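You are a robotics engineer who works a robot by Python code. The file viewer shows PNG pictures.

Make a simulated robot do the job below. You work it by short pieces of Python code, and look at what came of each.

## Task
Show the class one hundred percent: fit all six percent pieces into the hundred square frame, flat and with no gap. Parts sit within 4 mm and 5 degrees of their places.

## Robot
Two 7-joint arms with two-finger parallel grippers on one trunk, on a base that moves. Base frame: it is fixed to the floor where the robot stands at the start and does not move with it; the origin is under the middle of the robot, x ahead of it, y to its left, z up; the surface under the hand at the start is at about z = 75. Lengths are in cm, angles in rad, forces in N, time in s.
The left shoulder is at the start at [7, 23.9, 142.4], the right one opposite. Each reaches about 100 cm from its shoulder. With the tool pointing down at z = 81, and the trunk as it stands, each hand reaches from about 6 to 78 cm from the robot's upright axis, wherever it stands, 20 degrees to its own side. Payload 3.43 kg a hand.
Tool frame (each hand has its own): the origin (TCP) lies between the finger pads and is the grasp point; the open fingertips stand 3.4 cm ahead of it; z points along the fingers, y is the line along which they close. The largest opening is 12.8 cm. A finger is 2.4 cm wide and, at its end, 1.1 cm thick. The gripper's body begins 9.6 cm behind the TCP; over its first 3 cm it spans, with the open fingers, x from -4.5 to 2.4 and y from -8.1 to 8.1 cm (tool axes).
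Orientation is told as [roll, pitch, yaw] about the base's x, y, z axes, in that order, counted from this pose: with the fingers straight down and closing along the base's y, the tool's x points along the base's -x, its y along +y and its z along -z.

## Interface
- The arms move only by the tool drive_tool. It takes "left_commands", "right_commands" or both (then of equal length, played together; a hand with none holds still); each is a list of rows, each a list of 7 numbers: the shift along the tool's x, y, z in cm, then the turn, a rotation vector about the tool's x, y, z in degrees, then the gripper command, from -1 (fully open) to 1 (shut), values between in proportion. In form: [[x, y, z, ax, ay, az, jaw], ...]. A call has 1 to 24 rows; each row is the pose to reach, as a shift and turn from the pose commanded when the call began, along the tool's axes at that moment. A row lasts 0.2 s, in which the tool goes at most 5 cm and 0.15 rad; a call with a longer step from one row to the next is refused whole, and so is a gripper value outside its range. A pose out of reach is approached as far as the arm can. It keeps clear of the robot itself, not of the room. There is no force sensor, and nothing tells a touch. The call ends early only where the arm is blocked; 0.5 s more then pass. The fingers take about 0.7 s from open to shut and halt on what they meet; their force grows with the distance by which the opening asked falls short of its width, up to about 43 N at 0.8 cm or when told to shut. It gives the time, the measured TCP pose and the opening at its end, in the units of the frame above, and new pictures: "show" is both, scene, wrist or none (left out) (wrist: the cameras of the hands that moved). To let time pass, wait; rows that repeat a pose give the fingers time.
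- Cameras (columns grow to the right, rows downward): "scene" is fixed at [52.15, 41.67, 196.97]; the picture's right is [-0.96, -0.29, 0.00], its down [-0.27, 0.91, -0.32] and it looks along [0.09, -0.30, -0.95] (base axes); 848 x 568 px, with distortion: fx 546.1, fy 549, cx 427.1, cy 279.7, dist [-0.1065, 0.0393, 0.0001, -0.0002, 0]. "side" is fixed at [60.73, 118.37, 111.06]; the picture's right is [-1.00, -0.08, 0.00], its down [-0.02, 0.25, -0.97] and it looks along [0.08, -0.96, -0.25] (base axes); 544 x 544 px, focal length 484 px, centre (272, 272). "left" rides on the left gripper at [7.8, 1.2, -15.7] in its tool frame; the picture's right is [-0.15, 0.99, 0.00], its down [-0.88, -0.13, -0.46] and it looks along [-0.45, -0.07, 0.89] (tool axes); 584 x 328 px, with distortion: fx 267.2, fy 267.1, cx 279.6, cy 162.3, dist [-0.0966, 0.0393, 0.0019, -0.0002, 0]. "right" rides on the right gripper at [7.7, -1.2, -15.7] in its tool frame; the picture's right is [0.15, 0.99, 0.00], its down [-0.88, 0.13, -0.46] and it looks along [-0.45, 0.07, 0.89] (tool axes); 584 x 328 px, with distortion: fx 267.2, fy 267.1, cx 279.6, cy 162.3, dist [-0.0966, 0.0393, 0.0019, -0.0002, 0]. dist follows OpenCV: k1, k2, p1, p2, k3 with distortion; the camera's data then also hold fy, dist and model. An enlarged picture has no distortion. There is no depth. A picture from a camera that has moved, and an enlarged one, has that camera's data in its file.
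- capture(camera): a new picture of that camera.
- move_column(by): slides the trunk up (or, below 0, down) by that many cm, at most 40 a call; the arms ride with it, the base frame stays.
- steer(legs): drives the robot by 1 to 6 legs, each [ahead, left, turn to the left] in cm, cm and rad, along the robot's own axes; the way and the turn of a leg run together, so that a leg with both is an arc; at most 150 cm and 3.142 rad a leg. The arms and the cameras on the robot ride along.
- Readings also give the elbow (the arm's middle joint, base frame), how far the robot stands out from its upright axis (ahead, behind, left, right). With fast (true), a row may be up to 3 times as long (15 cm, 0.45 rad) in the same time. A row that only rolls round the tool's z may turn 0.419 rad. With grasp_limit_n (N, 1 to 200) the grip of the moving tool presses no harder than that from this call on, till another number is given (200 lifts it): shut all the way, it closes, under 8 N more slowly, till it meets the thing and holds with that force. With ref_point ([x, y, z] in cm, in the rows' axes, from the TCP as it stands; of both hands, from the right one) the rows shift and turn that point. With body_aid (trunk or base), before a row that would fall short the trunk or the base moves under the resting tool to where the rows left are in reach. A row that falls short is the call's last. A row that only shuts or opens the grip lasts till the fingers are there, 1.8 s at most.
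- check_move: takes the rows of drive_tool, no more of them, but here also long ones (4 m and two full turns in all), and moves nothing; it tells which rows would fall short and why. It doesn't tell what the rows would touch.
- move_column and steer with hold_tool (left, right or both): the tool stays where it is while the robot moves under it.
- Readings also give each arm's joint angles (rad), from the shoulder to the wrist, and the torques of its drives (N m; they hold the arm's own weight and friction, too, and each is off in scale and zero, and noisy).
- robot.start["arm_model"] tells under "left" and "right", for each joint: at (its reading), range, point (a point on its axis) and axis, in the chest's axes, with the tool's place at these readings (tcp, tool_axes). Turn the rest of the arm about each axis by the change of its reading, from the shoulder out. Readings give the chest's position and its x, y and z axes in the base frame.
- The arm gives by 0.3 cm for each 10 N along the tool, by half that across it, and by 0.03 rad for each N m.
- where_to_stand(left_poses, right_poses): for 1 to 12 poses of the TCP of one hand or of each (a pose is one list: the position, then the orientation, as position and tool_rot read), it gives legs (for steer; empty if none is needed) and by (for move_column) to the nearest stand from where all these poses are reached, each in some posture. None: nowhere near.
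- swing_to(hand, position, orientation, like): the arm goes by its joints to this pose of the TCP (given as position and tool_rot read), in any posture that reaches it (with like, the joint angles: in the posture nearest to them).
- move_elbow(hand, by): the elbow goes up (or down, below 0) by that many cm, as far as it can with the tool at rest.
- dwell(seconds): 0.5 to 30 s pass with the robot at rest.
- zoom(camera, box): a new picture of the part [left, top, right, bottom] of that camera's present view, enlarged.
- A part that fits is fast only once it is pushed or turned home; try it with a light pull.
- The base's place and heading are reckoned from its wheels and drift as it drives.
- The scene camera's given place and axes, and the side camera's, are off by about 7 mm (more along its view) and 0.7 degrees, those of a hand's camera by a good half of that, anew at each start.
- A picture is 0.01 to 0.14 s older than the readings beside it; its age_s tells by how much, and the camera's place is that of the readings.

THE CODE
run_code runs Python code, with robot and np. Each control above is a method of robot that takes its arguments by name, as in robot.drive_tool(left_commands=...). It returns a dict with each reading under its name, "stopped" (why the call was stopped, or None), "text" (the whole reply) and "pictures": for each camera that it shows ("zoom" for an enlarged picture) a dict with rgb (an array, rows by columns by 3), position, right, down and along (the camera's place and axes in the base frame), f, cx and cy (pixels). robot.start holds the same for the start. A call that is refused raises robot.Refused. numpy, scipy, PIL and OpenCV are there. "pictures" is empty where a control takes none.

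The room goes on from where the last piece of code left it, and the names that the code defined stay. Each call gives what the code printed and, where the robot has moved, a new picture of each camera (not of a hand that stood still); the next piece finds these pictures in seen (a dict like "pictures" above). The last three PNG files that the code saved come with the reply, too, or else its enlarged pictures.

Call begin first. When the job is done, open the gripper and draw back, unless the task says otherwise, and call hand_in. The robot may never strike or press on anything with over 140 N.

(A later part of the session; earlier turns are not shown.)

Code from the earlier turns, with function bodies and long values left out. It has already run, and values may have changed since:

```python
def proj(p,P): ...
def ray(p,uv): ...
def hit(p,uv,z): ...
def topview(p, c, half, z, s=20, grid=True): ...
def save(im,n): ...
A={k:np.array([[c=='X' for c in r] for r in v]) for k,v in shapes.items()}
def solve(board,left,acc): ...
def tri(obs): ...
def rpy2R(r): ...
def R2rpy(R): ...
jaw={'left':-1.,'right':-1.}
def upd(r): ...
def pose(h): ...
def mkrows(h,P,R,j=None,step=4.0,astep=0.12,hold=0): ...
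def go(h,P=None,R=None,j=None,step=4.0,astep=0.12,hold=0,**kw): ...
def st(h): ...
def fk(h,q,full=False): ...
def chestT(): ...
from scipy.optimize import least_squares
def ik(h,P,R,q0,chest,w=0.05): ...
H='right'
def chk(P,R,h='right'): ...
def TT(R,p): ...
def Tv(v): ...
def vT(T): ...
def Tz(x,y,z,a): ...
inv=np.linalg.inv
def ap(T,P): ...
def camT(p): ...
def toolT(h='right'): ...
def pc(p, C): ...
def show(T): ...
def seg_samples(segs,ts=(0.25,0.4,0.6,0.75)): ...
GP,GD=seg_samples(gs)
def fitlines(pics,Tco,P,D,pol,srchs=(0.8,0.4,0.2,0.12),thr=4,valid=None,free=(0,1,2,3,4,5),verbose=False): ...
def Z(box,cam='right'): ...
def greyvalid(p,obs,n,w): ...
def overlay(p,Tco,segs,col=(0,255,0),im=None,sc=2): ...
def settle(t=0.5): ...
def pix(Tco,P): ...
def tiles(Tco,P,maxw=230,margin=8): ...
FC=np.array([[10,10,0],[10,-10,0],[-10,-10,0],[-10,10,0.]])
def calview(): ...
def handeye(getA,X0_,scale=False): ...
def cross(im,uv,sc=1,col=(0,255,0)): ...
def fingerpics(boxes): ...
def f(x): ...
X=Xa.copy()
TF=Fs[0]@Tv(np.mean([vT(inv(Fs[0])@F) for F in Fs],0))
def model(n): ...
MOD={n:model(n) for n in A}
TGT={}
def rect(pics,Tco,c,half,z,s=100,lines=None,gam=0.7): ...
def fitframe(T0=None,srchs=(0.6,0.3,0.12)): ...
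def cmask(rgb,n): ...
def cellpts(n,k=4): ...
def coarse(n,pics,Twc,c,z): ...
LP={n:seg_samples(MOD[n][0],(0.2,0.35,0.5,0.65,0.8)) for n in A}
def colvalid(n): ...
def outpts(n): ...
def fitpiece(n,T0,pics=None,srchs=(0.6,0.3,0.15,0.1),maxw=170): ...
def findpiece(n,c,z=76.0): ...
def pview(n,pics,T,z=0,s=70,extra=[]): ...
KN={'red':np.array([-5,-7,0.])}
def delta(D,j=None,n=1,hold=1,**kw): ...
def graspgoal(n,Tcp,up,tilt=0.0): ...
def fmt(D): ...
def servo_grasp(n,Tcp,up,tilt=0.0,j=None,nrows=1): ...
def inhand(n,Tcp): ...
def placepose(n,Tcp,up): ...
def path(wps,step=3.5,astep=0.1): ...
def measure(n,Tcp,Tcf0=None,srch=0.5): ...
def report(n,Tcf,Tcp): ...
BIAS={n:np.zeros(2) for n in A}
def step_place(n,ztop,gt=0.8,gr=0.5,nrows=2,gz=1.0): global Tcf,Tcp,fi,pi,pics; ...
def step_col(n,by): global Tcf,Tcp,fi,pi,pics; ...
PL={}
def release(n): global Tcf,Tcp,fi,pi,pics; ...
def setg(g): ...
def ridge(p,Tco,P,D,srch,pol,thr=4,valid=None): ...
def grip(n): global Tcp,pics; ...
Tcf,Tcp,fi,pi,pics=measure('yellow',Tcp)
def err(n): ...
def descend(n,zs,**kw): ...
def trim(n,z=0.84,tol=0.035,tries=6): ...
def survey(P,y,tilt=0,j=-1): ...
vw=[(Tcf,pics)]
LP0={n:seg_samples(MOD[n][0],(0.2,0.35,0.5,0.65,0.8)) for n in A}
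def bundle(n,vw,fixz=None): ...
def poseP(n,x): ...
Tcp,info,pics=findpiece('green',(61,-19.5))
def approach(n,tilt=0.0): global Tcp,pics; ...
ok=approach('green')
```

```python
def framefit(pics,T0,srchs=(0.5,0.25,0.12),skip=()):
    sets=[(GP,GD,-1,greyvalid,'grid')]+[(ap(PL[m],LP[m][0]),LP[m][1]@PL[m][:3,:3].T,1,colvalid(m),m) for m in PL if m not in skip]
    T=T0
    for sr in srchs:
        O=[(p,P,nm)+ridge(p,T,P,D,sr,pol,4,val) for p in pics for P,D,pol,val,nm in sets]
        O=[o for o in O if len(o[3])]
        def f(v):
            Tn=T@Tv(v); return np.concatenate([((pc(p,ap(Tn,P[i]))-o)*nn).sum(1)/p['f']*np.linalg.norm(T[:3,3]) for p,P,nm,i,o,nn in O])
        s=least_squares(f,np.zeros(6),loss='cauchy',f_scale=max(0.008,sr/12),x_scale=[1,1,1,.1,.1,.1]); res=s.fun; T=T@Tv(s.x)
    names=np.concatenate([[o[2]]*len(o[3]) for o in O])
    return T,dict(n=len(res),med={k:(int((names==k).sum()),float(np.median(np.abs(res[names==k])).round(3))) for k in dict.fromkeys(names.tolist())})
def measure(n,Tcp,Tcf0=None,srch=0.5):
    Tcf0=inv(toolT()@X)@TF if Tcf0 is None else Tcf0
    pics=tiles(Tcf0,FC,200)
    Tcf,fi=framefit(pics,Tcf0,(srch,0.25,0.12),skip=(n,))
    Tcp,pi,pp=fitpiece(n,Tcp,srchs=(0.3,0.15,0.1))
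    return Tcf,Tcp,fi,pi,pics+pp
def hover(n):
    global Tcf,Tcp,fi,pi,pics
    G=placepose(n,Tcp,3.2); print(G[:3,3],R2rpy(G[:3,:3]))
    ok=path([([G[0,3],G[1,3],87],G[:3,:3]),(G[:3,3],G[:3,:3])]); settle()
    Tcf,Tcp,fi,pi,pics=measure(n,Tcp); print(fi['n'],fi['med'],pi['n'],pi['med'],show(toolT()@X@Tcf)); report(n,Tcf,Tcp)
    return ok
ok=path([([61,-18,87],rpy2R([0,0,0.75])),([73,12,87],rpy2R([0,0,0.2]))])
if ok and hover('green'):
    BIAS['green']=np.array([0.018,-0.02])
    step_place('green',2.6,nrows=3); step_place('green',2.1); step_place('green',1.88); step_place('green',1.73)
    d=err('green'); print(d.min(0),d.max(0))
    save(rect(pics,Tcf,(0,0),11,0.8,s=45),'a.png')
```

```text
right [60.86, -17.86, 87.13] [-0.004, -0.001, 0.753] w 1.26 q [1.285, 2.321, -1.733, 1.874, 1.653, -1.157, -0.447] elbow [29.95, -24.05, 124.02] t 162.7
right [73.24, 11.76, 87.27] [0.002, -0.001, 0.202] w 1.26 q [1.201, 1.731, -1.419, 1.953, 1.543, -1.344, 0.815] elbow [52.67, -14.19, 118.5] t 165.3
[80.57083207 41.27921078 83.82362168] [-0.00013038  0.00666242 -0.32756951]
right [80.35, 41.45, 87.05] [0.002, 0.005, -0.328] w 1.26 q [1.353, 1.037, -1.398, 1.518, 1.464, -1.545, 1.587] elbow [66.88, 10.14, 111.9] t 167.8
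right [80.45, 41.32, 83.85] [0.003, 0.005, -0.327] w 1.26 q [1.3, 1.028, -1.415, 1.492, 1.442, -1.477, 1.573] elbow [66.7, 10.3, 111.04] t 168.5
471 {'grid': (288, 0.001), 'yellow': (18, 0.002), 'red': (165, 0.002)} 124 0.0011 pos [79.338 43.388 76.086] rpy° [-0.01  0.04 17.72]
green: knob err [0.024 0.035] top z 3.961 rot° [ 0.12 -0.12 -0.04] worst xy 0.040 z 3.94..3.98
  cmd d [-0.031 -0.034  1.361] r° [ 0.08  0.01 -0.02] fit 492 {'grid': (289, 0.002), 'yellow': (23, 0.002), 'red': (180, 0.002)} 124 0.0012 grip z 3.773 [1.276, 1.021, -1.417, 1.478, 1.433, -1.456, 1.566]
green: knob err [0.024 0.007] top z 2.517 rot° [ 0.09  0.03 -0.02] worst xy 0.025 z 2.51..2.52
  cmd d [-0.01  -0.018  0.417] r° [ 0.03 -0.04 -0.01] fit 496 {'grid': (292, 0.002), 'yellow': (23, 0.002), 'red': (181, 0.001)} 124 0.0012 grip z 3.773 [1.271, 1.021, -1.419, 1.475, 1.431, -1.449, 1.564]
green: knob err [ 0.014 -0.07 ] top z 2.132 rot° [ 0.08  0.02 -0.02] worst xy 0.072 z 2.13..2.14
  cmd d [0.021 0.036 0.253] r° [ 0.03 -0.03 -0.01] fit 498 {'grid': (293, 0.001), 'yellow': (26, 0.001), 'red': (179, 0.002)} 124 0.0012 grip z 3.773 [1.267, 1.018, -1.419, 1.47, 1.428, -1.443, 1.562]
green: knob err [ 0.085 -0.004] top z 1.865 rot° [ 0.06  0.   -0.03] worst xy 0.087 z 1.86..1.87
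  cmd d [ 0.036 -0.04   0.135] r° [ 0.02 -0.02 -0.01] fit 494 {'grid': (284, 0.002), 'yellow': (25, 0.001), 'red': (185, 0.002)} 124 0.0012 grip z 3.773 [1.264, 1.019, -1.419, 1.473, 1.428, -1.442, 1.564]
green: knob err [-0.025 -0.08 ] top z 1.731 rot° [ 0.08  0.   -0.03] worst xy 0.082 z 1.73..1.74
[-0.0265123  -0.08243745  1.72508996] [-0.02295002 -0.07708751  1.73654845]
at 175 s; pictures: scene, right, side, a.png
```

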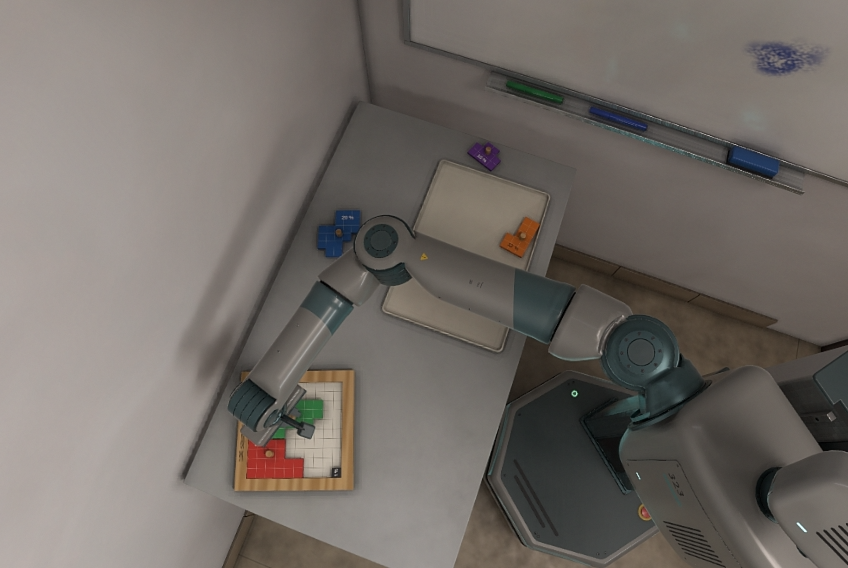

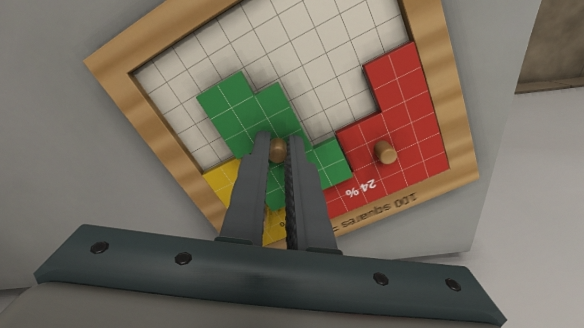

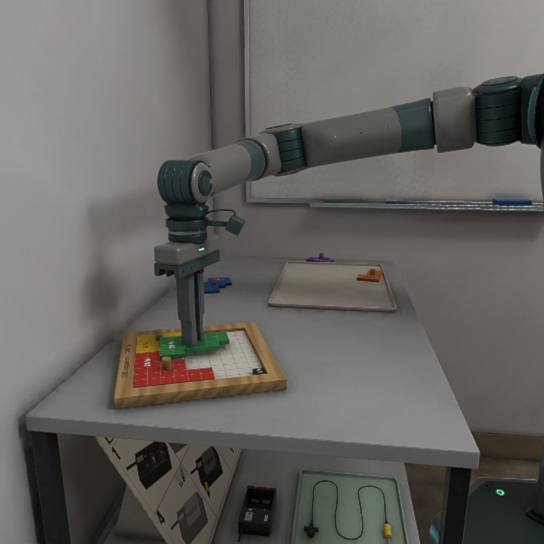

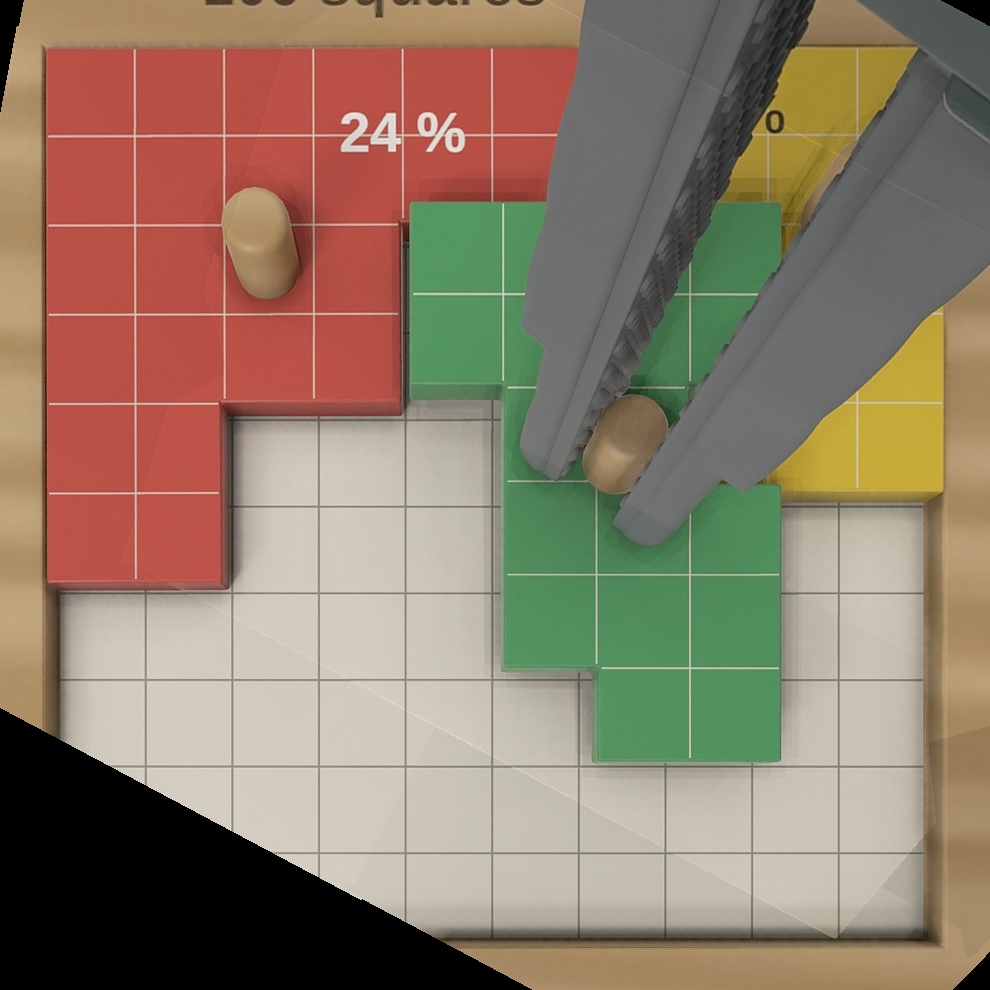

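```python
ok=descend('green',[1.45],gt=0.45)
if ok:
    BIAS['green']=np.array([0.03,-0.01]); ok=descend('green',[1.15,0.95,0.84],gt=0.35)
if ok: print(trim('green',tol=0.04))
save(rect(pics,Tcf,(0,0),11,0.8,s=45),'a.png')
```

```text
cmd d [0.    0.035 0.281] r° [ 0.03 -0.03 -0.01] fit 500 {'grid': (287, 0.001), 'yellow': (27, 0.002), 'red': (186, 0.002)} 124 0.0012 grip z 3.773 [1.258, 1.018, -1.419, 1.471, 1.424, -1.436, 1.564]
green: knob err [-0.04  -0.038] top z 1.409 rot° [ 0.09 -0.01 -0.02] worst xy 0.041 z 1.40..1.42
  cmd d [-0.014  0.025  0.259] r° [ 0.04 -0.02 -0.01] fit 506 {'grid': (292, 0.001), 'yellow': (26, 0.002), 'red': (188, 0.001)} 124 0.0012 grip z 3.773 [1.255, 1.016, -1.419, 1.466, 1.424, -1.433, 1.56]
green: knob err [ 0.035 -0.092] top z 1.144 rot° [ 0.08  0.01 -0.02] worst xy 0.094 z 1.14..1.15
  cmd d [0.019 0.024 0.195] r° [ 0.03 -0.03 -0.01] fit 477 {'grid': (265, 0.001), 'yellow': (26, 0.001), 'red': (186, 0.001)} 124 0.0011 grip z 3.773 [1.25, 1.014, -1.419, 1.464, 1.421, -1.429, 1.56]
green: knob err [ 0.014 -0.051] top z 0.903 rot° [ 0.07  0.01 -0.02] worst xy 0.053 z 0.90..0.91
  cmd d [0.005 0.017 0.064] r° [ 0.03 -0.03 -0.01] fit 499 {'grid': (284, 0.001), 'yellow': (26, 0.002), 'red': (189, 0.002)} 124 0.0012 grip z 3.773 [1.25, 1.012, -1.419, 1.461, 1.421, -1.428, 1.559]
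green: knob err [ 0.106 -0.03 ] top z 0.871 rot° [ 0.07  0.03 -0.02] worst xy 0.107 z 0.86..0.88
  cmd d [ 0.046 -0.016  0.032] r° [ 0.02 -0.03 -0.01] fit 485 {'grid': (270, 0.001), 'yellow': (26, 0.002), 'red': (189, 0.003)} 124 0.0012 grip z 3.773 [1.251, 1.011, -1.421, 1.461, 1.417, -1.435, 1.562]
green: knob err [ 0.034 -0.057] top z 0.845 rot° [-0.4   0.05  0.01] worst xy 0.058 z 0.81..0.88
  cmd d [0.012 0.009 0.005] r° [-0.18  0.1   0.01] fit 475 {'grid': (264, 0.001), 'yellow': (25, 0.009), 'red': (186, 0.003)} 124 0.001 grip z 3.773 [1.248, 1.014, -1.419, 1.466, 1.421, -1.429, 1.564]
green: knob err [-0.066 -0.006] top z 0.813 rot° [ 0.04  0.04 -0.04] worst xy 0.069 z 0.81..0.82
  cmd d [-0.046  0.033 -0.028] r° [ 0.   -0.03 -0.02] fit 475 {'grid': (265, 0.001), 'yellow': (25, 0.009), 'red': (185, 0.003)} 123 0.001 grip z 3.773 [1.248, 1.014, -1.419, 1.466, 1.421, -1.428, 1.564]
green: knob err [-0.055  0.005] top z 0.811 rot° [ 0.04  0.02 -0.03] worst xy 0.057 z 0.81..0.81
  cmd d [-0.045  0.024 -0.029] r° [ 0.01 -0.02 -0.02] fit 498 {'grid': (283, 0.001), 'yellow': (26, 0.007), 'red': (189, 0.003)} 124 0.001 grip z 3.773 [1.25, 1.012, -1.417, 1.459, 1.422, -1.429, 1.557]
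green: knob err [ 0.101 -0.03 ] top z 0.892 rot° [ 0.07  0.07 -0.02] worst xy 0.103 z 0.88..0.90
  cmd d [ 0.044 -0.015  0.053] r° [ 0.01 -0.05 -0.01] fit 477 {'grid': (266, 0.001), 'yellow': (26, 0.006), 'red': (185, 0.003)} 123 0.0013 grip z 3.774 [1.248, 1.014, -1.417, 1.463, 1.422, -1.429, 1.559]
green: knob err [-0.012 -0.052] top z 0.846 rot° [ 0.05  0.09 -0.02] worst xy 0.054 z 0.83..0.86
  cmd d [-0.002  0.035  0.006] r° [-0.   -0.05 -0.01] fit 495 {'grid': (280, 0.002), 'yellow': (26, 0.007), 'red': (189, 0.003)} 123 0.0013 grip z 3.775 [1.248, 1.012, -1.417, 1.459, 1.421, -1.429, 1.557]
green: knob err [ 0.086 -0.035] top z 0.821 rot° [ 0.01  0.07 -0.04] worst xy 0.089 z 0.81..0.83
False
at 187 s; pictures: scene, right, side, a.png
```

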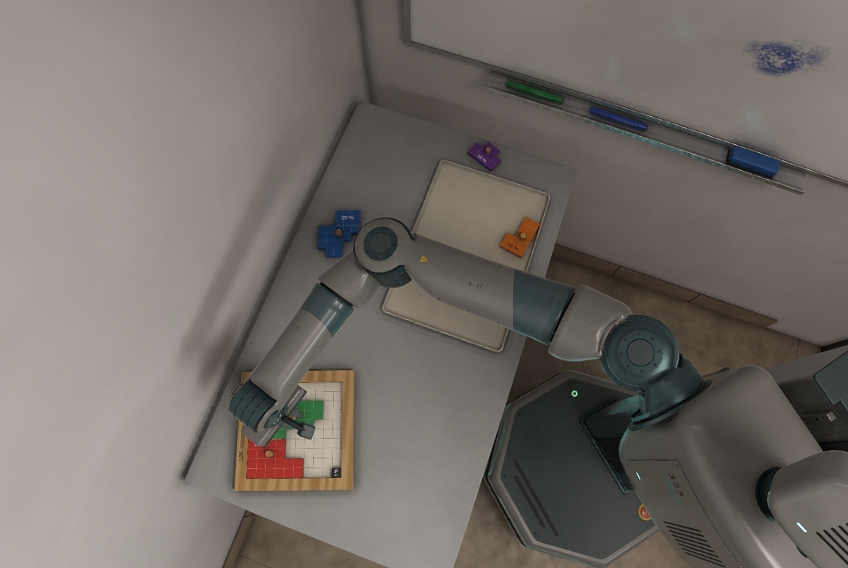

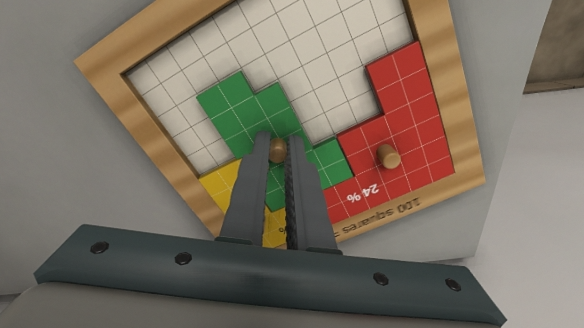

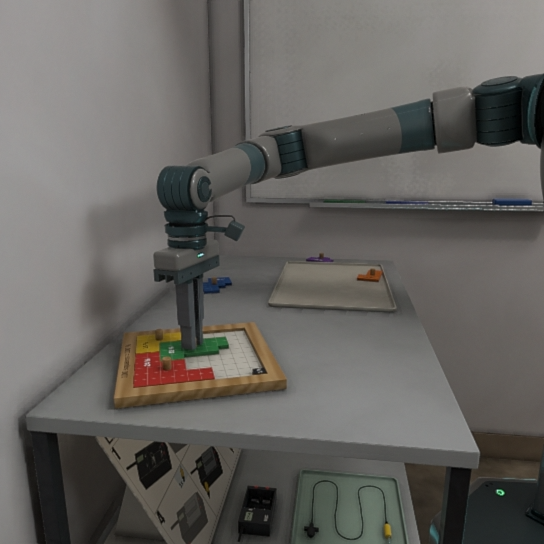

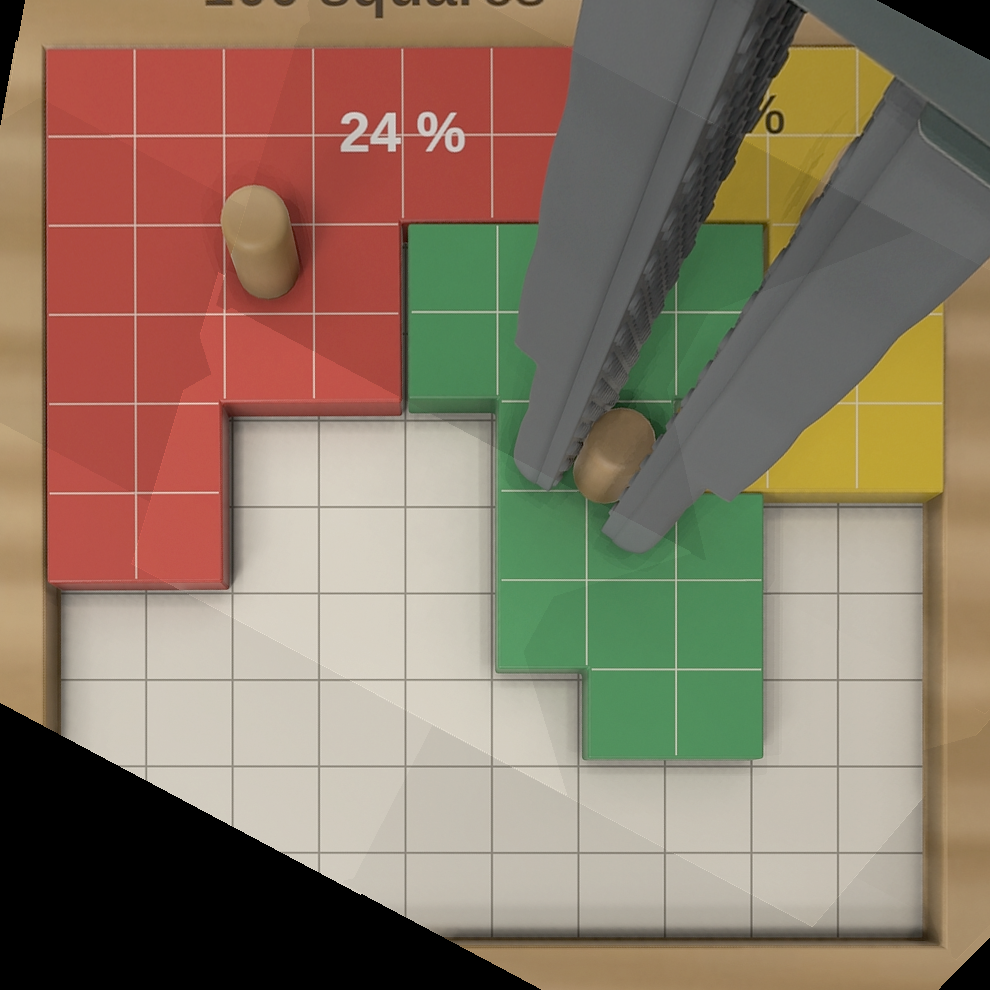

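```python
release('green')
def remeasure(vw):
    out={}
    for n in PL:
        P,D=LP[n]; h,w=A[n].shape; c=np.array([-h,-w,0.]); x=None; Tn=PL[n]
        for sr in (0.25,0.1):
            O=[]
            for Tcf_,pcs in vw:
                for p in pcs:
                    i,o,nn=ridge(p,Tcf_@Tn,P,D,sr,1,4,colvalid(n))
                    if len(i): O.append((Tcf_,p,i,o,nn))
            mk=lambda x: Tz(x[0],x[1],x[2],0)@TGT[n]@Tz(*c,0)@Tv(np.r_[0,0,0,x[4],x[5],x[3]])@Tz(*(-c),0)
            f=lambda x: np.concatenate([((pc(p,ap(Tc@mk(x),P[i]))-o)*nn).sum(1)/p['f']*np.linalg.norm(Tc[:3,3]) for Tc,p,i,o,nn in O])
            s=least_squares(f,[0,0,0.8,0,0,0],loss='cauchy',f_scale=0.01,x_scale=[1,1,1,.1,.1,.1]); x=s.x; Tn=mk(x)
        print('%-7s xy %s z %.3f yaw %.2f tilt %s n %d res %.4f'%(n,x[:2].round(3),x[2],np.degrees(x[3]),np.degrees(x[4:]).round(2),len(s.fun),np.median(np.abs(s.fun))))
        out[n]=x; PL[n]=poseP(n,x)
    return out
v1=survey([80,42,90],0.3); remeasure([v1])
save(rect(v1[1],v1[0],(0,0),11,0.8,s=50),'a.png')
```

```text
released w 2.85
green: knob err [ 0.081 -0.031] top z 0.808 rot° [-0.05 -0.06 -0.02] worst xy 0.082 z 0.80..0.82
green: knob err [ 0.079 -0.031] top z 0.813 rot° [-0.06 -0.09 -0.02] worst xy 0.080 z 0.80..0.83
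frame pos [79.44  43.441 76.051] rpy° [ 0.21  0.01 17.76]
right [80.09, 42.02, 89.95] [-0.001, -0.003, 0.301] w 2.85 q [1.412, 1.031, -1.408, 1.534, 1.482, -1.59, 0.979] elbow [67.11, 10.47, 113.25] t 192.9
frame pos [79.483 43.394 75.995] rpy° [ 0.05  0.06 17.68] 343 0.0009
red     xy [0.02  0.019] z 0.825 yaw 0.20 tilt [0.02 0.  ] n 180 res 0.0008
yellow  xy [ 0.012 -0.059] z 0.817 yaw -0.08 tilt [ 0.09 -0.02] n 93 res 0.0007
green   xy [ 0.088 -0.034] z 0.790 yaw -0.01 tilt [ 0.2  -0.01] n 122 res 0.0011
at 195 s; pictures: scene, right, side, a.png
```

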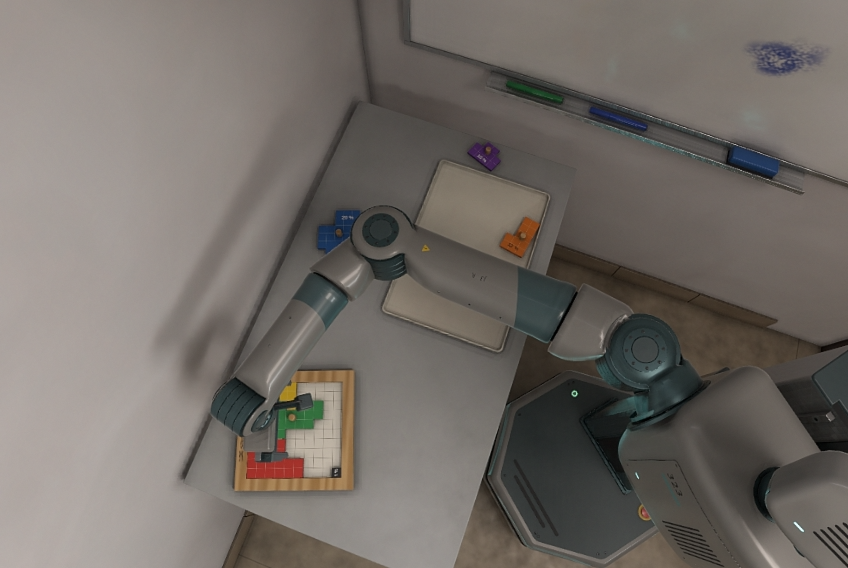

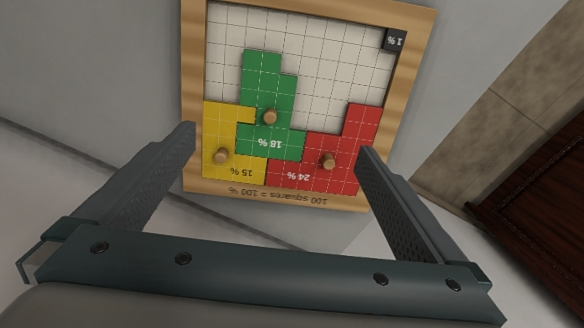

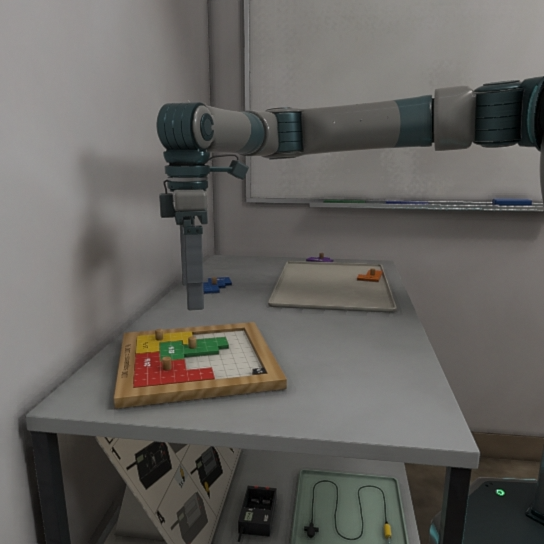

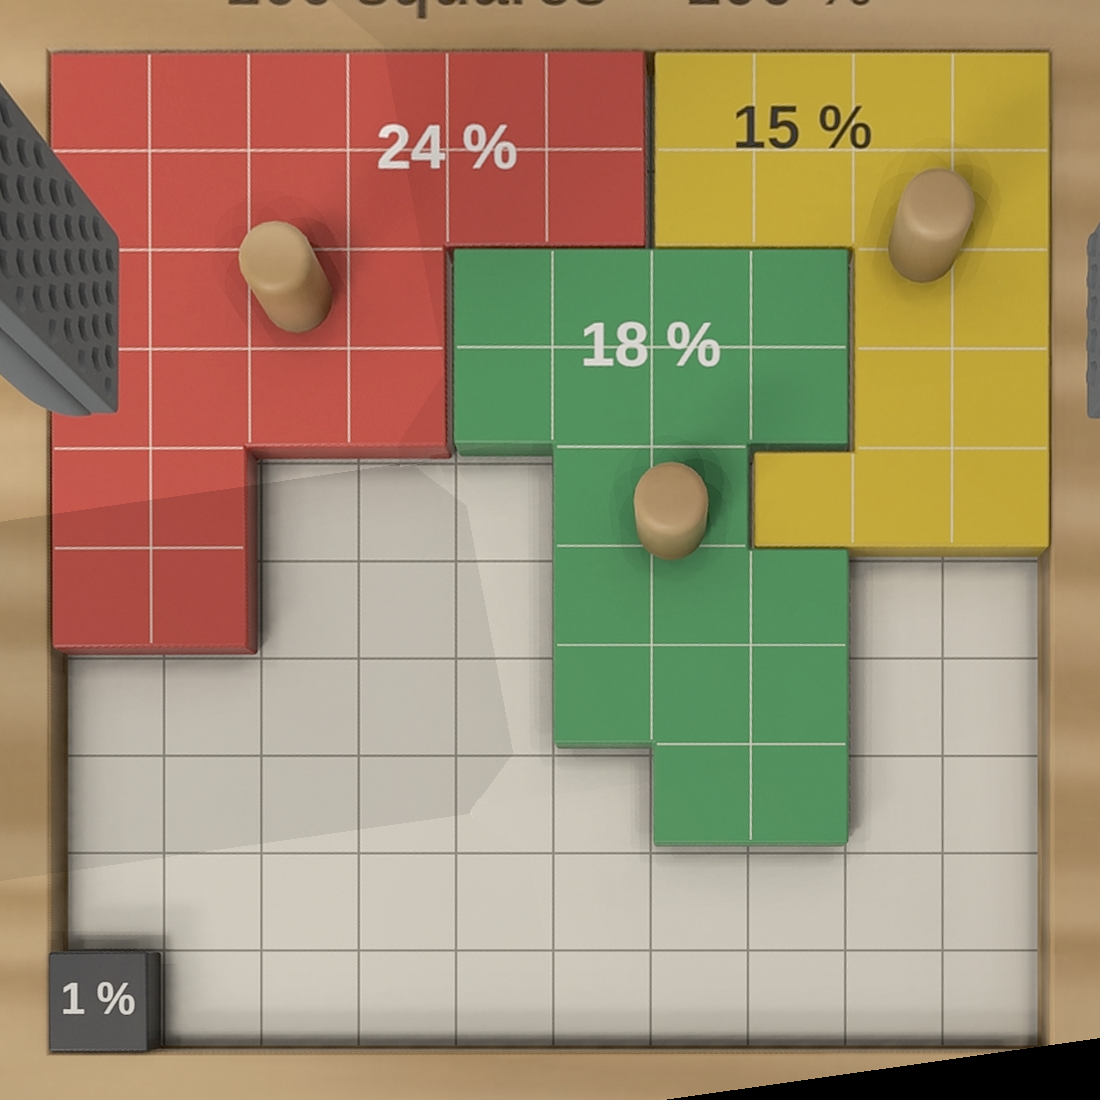

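```python
ok=path([([82,15,89],rpy2R([0,0,0.0])),([84.5,-2,85],rpy2R([0,0,-0.2]))]); settle()
Tcp,info,pics=findpiece('blue',(86,-2))
save(pview('blue',pics,Tcp,s=80),'a.png'); print('cam in piece',inv(Tcp)[:3,3])
```

```text
right [81.83, 15.21, 88.82] [-0.002, -0.005, -0.001] w 12.77 q [1.286, 1.545, -1.395, 1.656, 1.55, -1.459, 0.902] elbow [58.05, -9.06, 116.11] t 197.0
right [84.59, -2.13, 85.08] [0.0, 0.003, -0.204] w 12.77 q [1.164, 1.695, -1.47, 1.379, 1.682, -1.283, 0.663] elbow [53.57, -13.73, 118.24] t 198.8
blue coarse pos [91.867 -6.526 76.   ] rpy° [  0.   0. -72.] 
  fine pos [91.976 -6.698 75.694] rpy° [ -0.09   0.07 -73.04] 210 0.0016
cam in piece [ -9.6373071  -13.68308082  25.11389189]
at 199 s; pictures: scene, right, side, a.png
```

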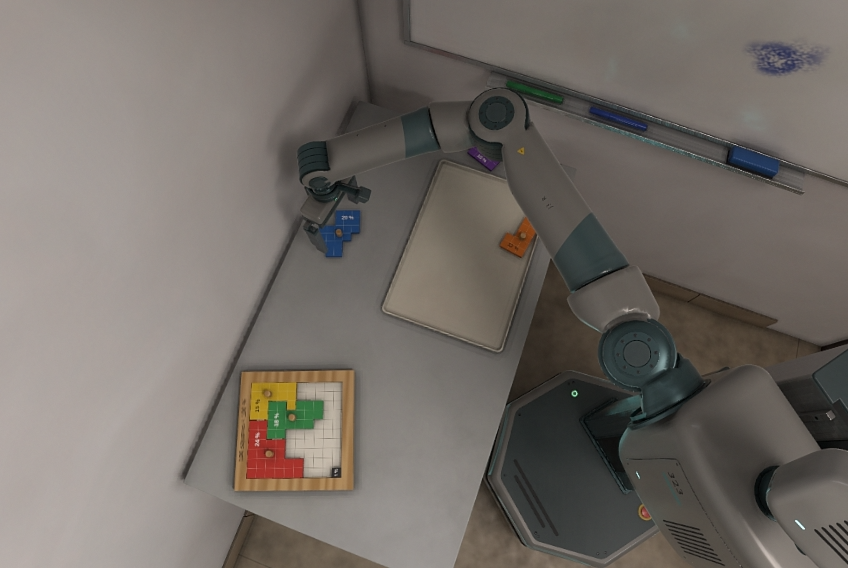

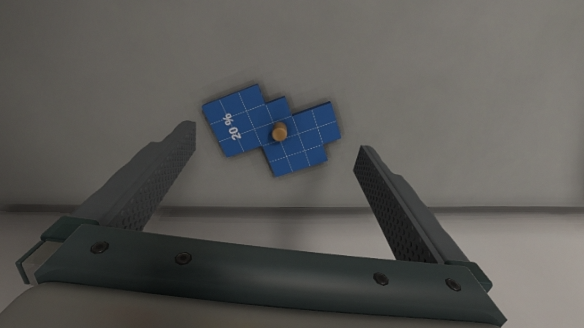

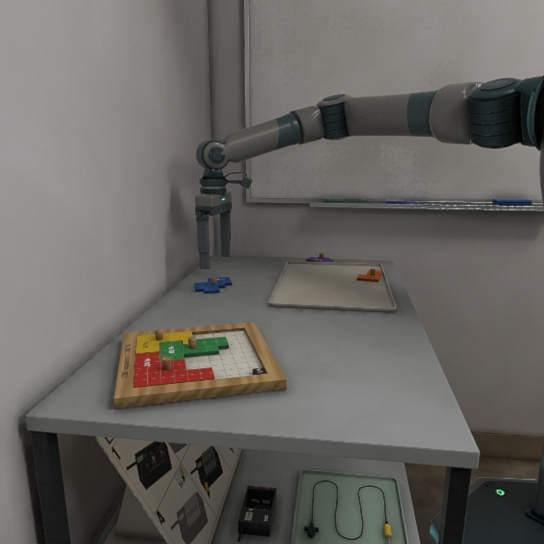

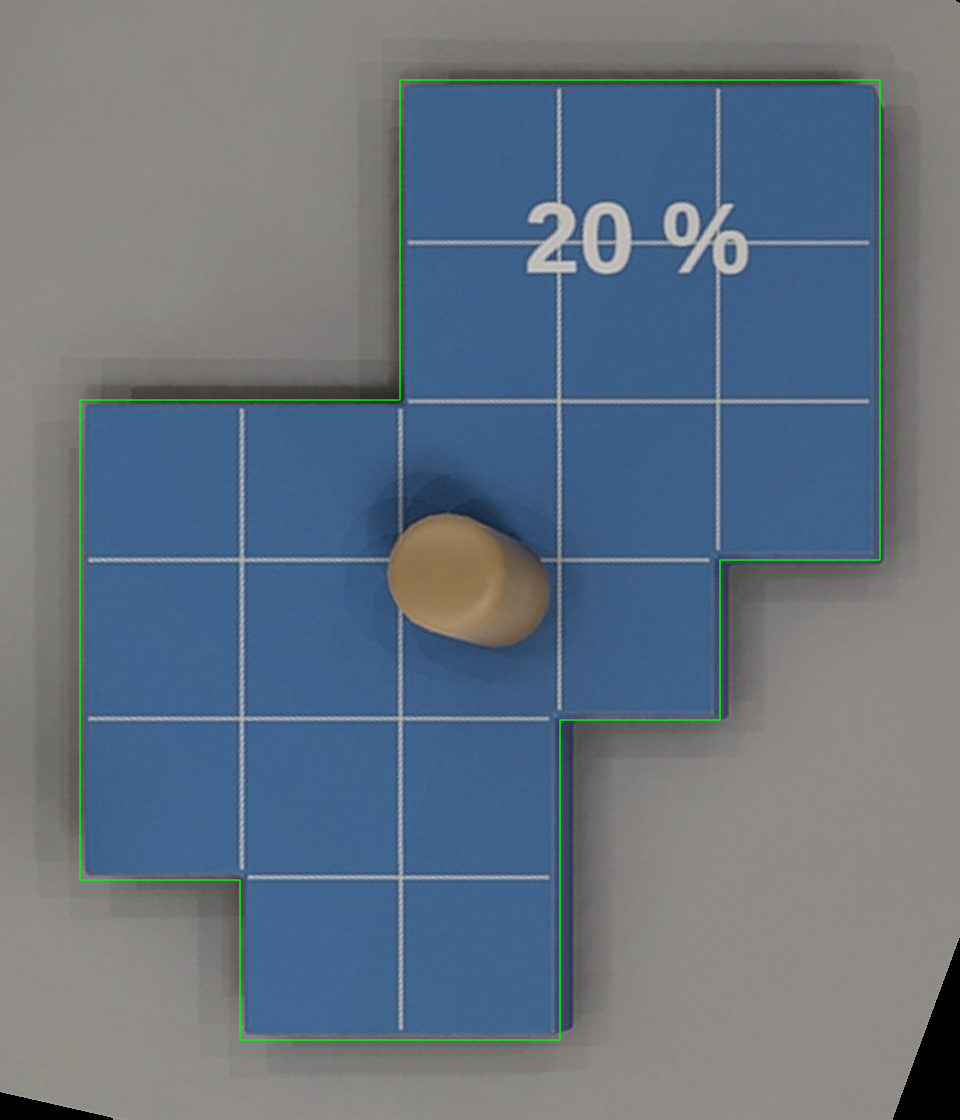

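```python
KN['blue']=np.array([-6.4,-5.2,0])
ok=approach('blue'); print(ok)
if ok: grip('blue')
```

```text
moved d [-0.53   0.189  3.329] r° [-0.13 -0.06 -0.  ] | left d [-0.14   0.058  0.213] r° [ 0.   -0.03  0.  ] 120 0.0008 [85.02, -2.1, 81.95] 3.23
moved d [-0.141  0.058  2.463] r° [ 0.   -0.03  0.  ] | left d [-0.046 -0.01   0.088] r° [ 0.02 -0.03  0.  ] 104 0.0006 [85.16, -1.97, 79.53] 3.23
True
knob in tool [-0.054 -0.011  3.832] normal [ 0.26 -0.02] yaw -118.54 96 0.0011 w 1.3
knob in tool [-0.054 -0.011  3.832] normal [ 0.27 -0.  ] yaw -118.53 99 0.0013 w 1.3
right [85.14, -2.17, 83.39] [0.001, 0.003, -0.202] w 1.3 q [1.126, 1.674, -1.463, 1.346, 1.696, -1.255, 0.646] elbow [54.52, -12.91, 117.24] t 209.4
at 209 s; pictures: scene, right, side, a.png
```

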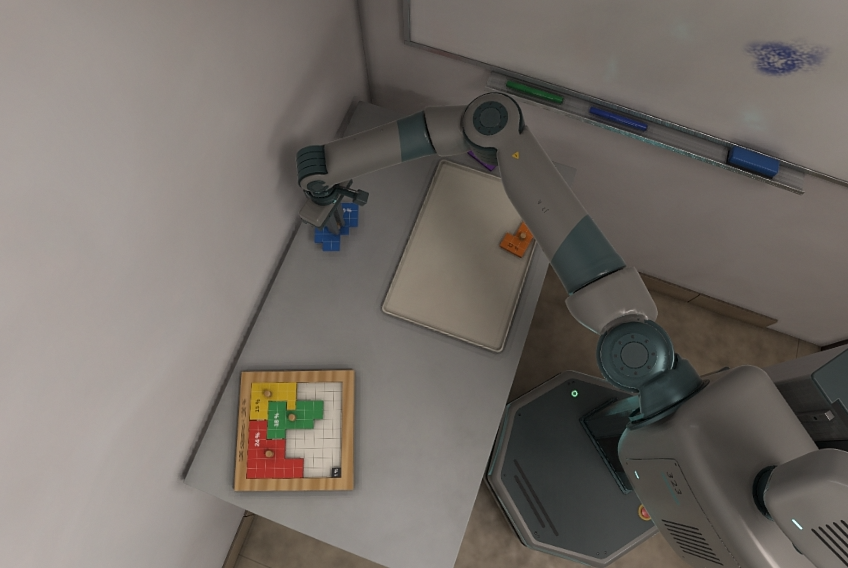

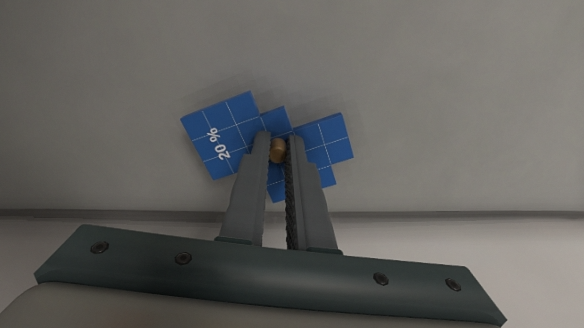

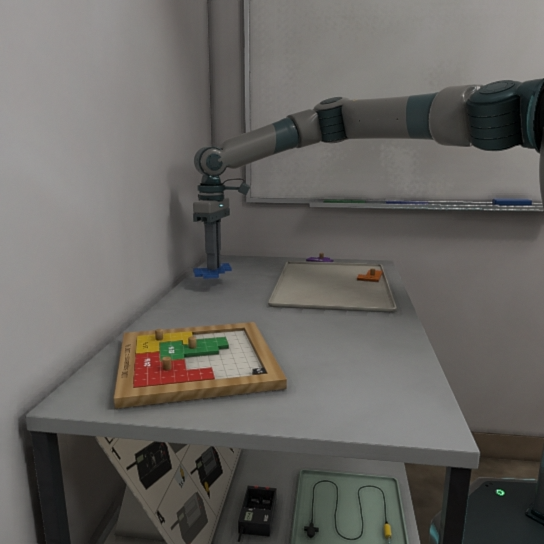

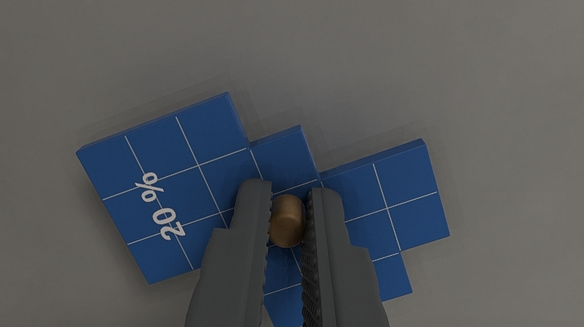

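```python
ok=path([([83,0,87],rpy2R([0,0,-0.2])),([76,25,87],rpy2R([0,0,0.7]))])
if ok and hover('blue'):
    BIAS['blue']=np.array([0.01,-0.005])
    step_place('blue',2.7,nrows=3); step_place('blue',2.25,gt=0.5); step_place('blue',1.95,gt=0.4); step_place('blue',1.74,gt=0.35)
    d=err('blue'); print(d.min(0),d.max(0))
    save(rect(pics,Tcf,(0,0),11,0.8,s=45),'a.png')
```

```text
right [83.11, -0.08, 87.21] [0.004, -0.002, -0.204] w 1.3 q [1.147, 1.726, -1.393, 1.491, 1.658, -1.33, 0.75] elbow [53.25, -14.36, 118.16] t 210.6
right [75.87, 25.08, 86.81] [-0.003, 0.001, 0.705] w 1.3 q [1.15, 1.421, -1.253, 1.855, 1.484, -1.492, 0.508] elbow [60.6, -5.25, 113.59] t 213.1
[73.79748561 46.62247972 83.88707976] [0.0001474  0.00404587 1.38070948]
right [73.68, 46.49, 86.97] [0.004, -0.001, 1.375] w 1.3 q [1.319, 0.962, -1.344, 1.667, 1.431, -1.602, 0.096] elbow [67.08, 13.05, 110.48] t 215.1
right [73.84, 46.67, 84.15] [0.001, 0.007, 1.386] w 1.3 q [1.278, 0.946, -1.356, 1.644, 1.398, -1.564, 0.082] elbow [66.81, 13.61, 108.85] t 215.9
532 {'grid': (112, 0.001), 'yellow': (80, 0.004), 'green': (156, 0.003), 'red': (184, 0.003)} 96 0.0012 pos [79.468 43.304 76.071] rpy° [ 0.18 -0.05 17.73]
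blue: knob err [0.103 0.17 ] top z 4.184 rot° [-0.27  0.17  0.2 ] worst xy 0.192 z 4.15..4.21
  cmd d [ 0.155 -0.001  1.486] r° [ 0.01 -0.16  0.1 ] fit 504 {'grid': (120, 0.002), 'yellow': (89, 0.003), 'green': (137, 0.004), 'red': (158, 0.003)} 96 0.0011 grip z 3.833 [1.253, 0.942, -1.361, 1.634, 1.382, -1.539, 0.077]
blue: knob err [0.079 0.026] top z 2.600 rot° [-0.27  0.1   0.21] worst xy 0.097 z 2.57..2.62
  cmd d [0.037 0.022 0.351] r° [-0.02 -0.14  0.11] fit 504 {'grid': (116, 0.002), 'yellow': (90, 0.003), 'green': (138, 0.003), 'red': (160, 0.002)} 95 0.0012 grip z 3.833 [1.246, 0.942, -1.361, 1.632, 1.377, -1.532, 0.075]
blue: knob err [ 0.049 -0.023] top z 2.177 rot° [-0.25  0.12  0.21] worst xy 0.066 z 2.15..2.20
  cmd d [0.009 0.017 0.227] r° [-0.01 -0.14  0.1 ] fit 504 {'grid': (115, 0.002), 'yellow': (90, 0.003), 'green': (138, 0.003), 'red': (161, 0.002)} 96 0.0012 grip z 3.833 [1.241, 0.948, -1.361, 1.639, 1.372, -1.522, 0.084]
blue: knob err [ 0.015 -0.044] top z 1.942 rot° [ 0.01 -0.14 -0.16] worst xy 0.062 z 1.93..1.96
  cmd d [-0.014  0.004  0.202] r° [-0.06  0.04 -0.08] fit 507 {'grid': (118, 0.002), 'yellow': (89, 0.002), 'green': (138, 0.003), 'red': (162, 0.002)} 95 0.0011 grip z 3.833 [1.239, 0.944, -1.361, 1.634, 1.37, -1.522, 0.082]
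blue: knob err [0.083 0.035] top z 1.843 rot° [ 0.02 -0.16 -0.16] worst xy 0.098 z 1.83..1.86
[0.07008633 0.01725278 1.82723349] [0.09777923 0.05041363 1.8605167 ]
at 222 s; pictures: scene, right, side, a.png
```

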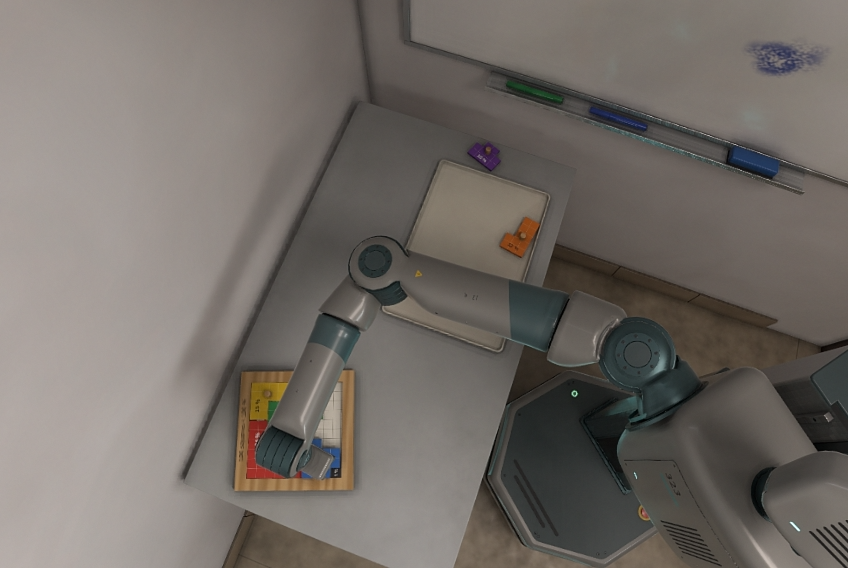

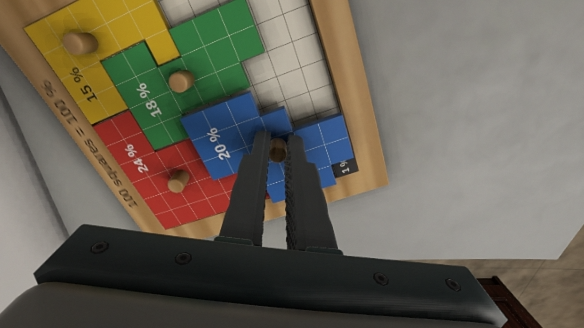

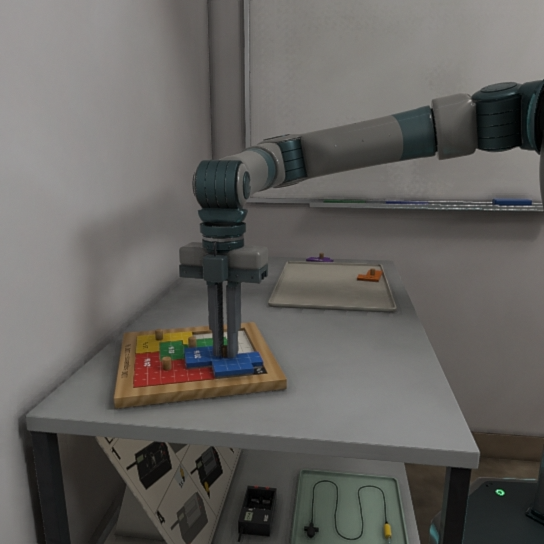

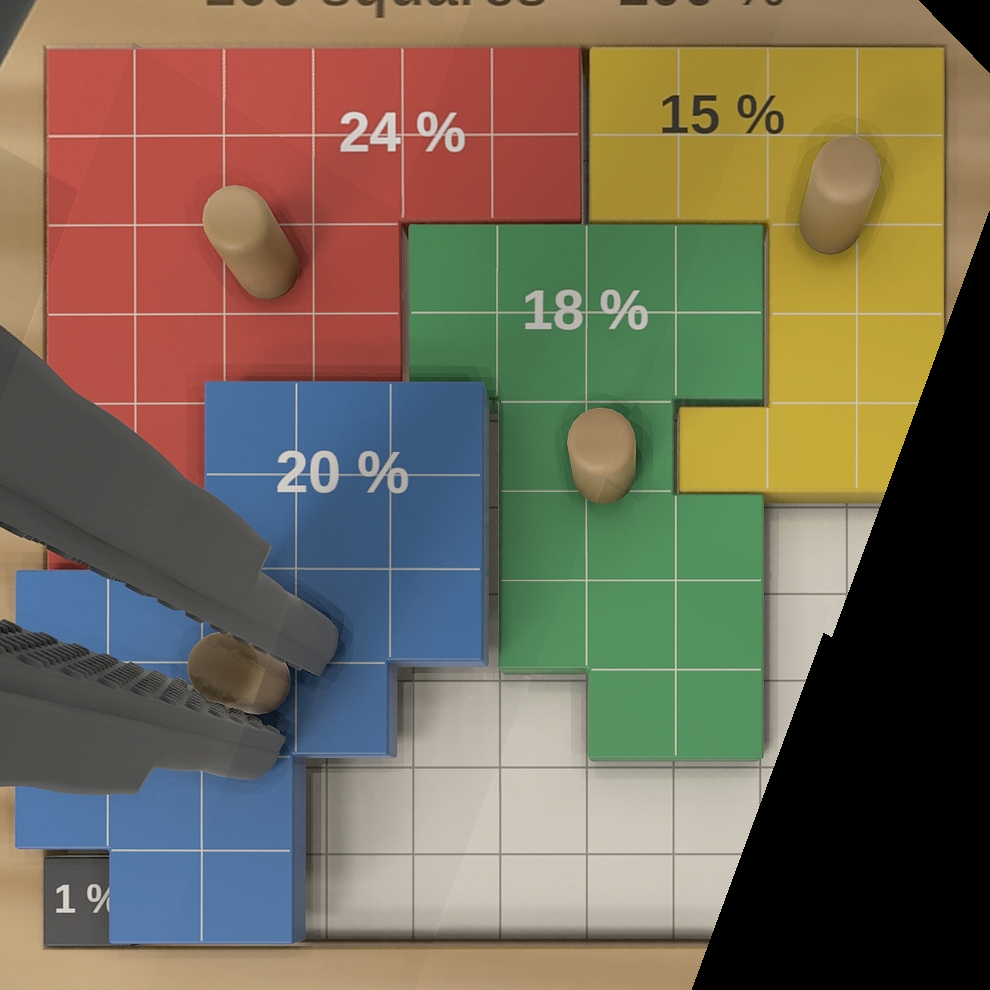

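```python
def lineup(n,tol=0.065,tries=5,z=1.7):
    for i in range(tries):
        step_place(n,z,gt=0.4,gr=0.35,gz=0.8)
        if np.abs(err(n)[:,:2]-BIAS[n]).max()<tol: return True
    return False
ok=lineup('blue'); print(ok)
if ok: ok=descend('blue',[1.42],gt=0.3,gr=0.3)
if ok:
    BIAS['blue']=np.array([0.03,0.03]); ok=descend('blue',[1.15,0.95,0.84],gt=0.35,gr=0.3)
save(rect(pics,Tcf,(0,0),11,0.8,s=45),'a.png')
```

```text
cmd d [0.026 0.015 0.114] r° [-0.04  0.03 -0.06] fit 506 {'grid': (114, 0.002), 'yellow': (91, 0.002), 'green': (138, 0.003), 'red': (163, 0.002)} 95 0.0012 grip z 3.833 [1.237, 0.946, -1.361, 1.635, 1.37, -1.518, 0.082]
blue: knob err [ 0.046 -0.031] top z 1.714 rot° [ 0.02 -0.15 -0.16] worst xy 0.060 z 1.70..1.73
True
  cmd d [-0.005  0.011  0.294] r° [-0.04  0.03 -0.05] fit 504 {'grid': (108, 0.002), 'yellow': (90, 0.002), 'green': (139, 0.003), 'red': (167, 0.002)} 95 0.0011 grip z 3.833 [1.232, 0.944, -1.361, 1.634, 1.367, -1.515, 0.082]
blue: knob err [ 0.004 -0.033] top z 1.383 rot° [ 0.01 -0.16 -0.17] worst xy 0.052 z 1.37..1.40
  cmd d [-0.026  0.     0.233] r° [-0.04  0.02 -0.05] fit 503 {'grid': (102, 0.002), 'yellow': (92, 0.003), 'green': (140, 0.003), 'red': (169, 0.002)} 96 0.0012 grip z 3.833 [1.229, 0.944, -1.363, 1.634, 1.363, -1.511, 0.084]
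blue: knob err [-0.046 -0.008] top z 1.177 rot° [ 0.02 -0.15 -0.17] worst xy 0.060 z 1.16..1.19
  cmd d [-0.027 -0.019  0.227] r° [-0.04  0.03 -0.05] fit 511 {'grid': (112, 0.002), 'yellow': (90, 0.002), 'green': (139, 0.004), 'red': (170, 0.002)} 95 0.0011 grip z 3.833 [1.225, 0.941, -1.363, 1.627, 1.363, -1.508, 0.07]
blue: knob err [0.068 0.013] top z 0.937 rot° [-0.   -0.09  0.32] worst xy 0.095 z 0.93..0.95
  cmd d [-0.     0.013  0.097] r° [-0.02  0.01  0.1 ] fit 500 {'grid': (104, 0.002), 'yellow': (91, 0.003), 'green': (139, 0.003), 'red': (166, 0.002)} 95 0.0012 grip z 3.833 [1.223, 0.941, -1.363, 1.627, 1.361, -1.506, 0.07]
blue: knob err [ 0.021 -0.002] top z 0.820 rot° [ 0.03 -0.03  0.32] worst xy 0.047 z 0.82..0.82
at 229 s; pictures: scene, right, side, a.png
```

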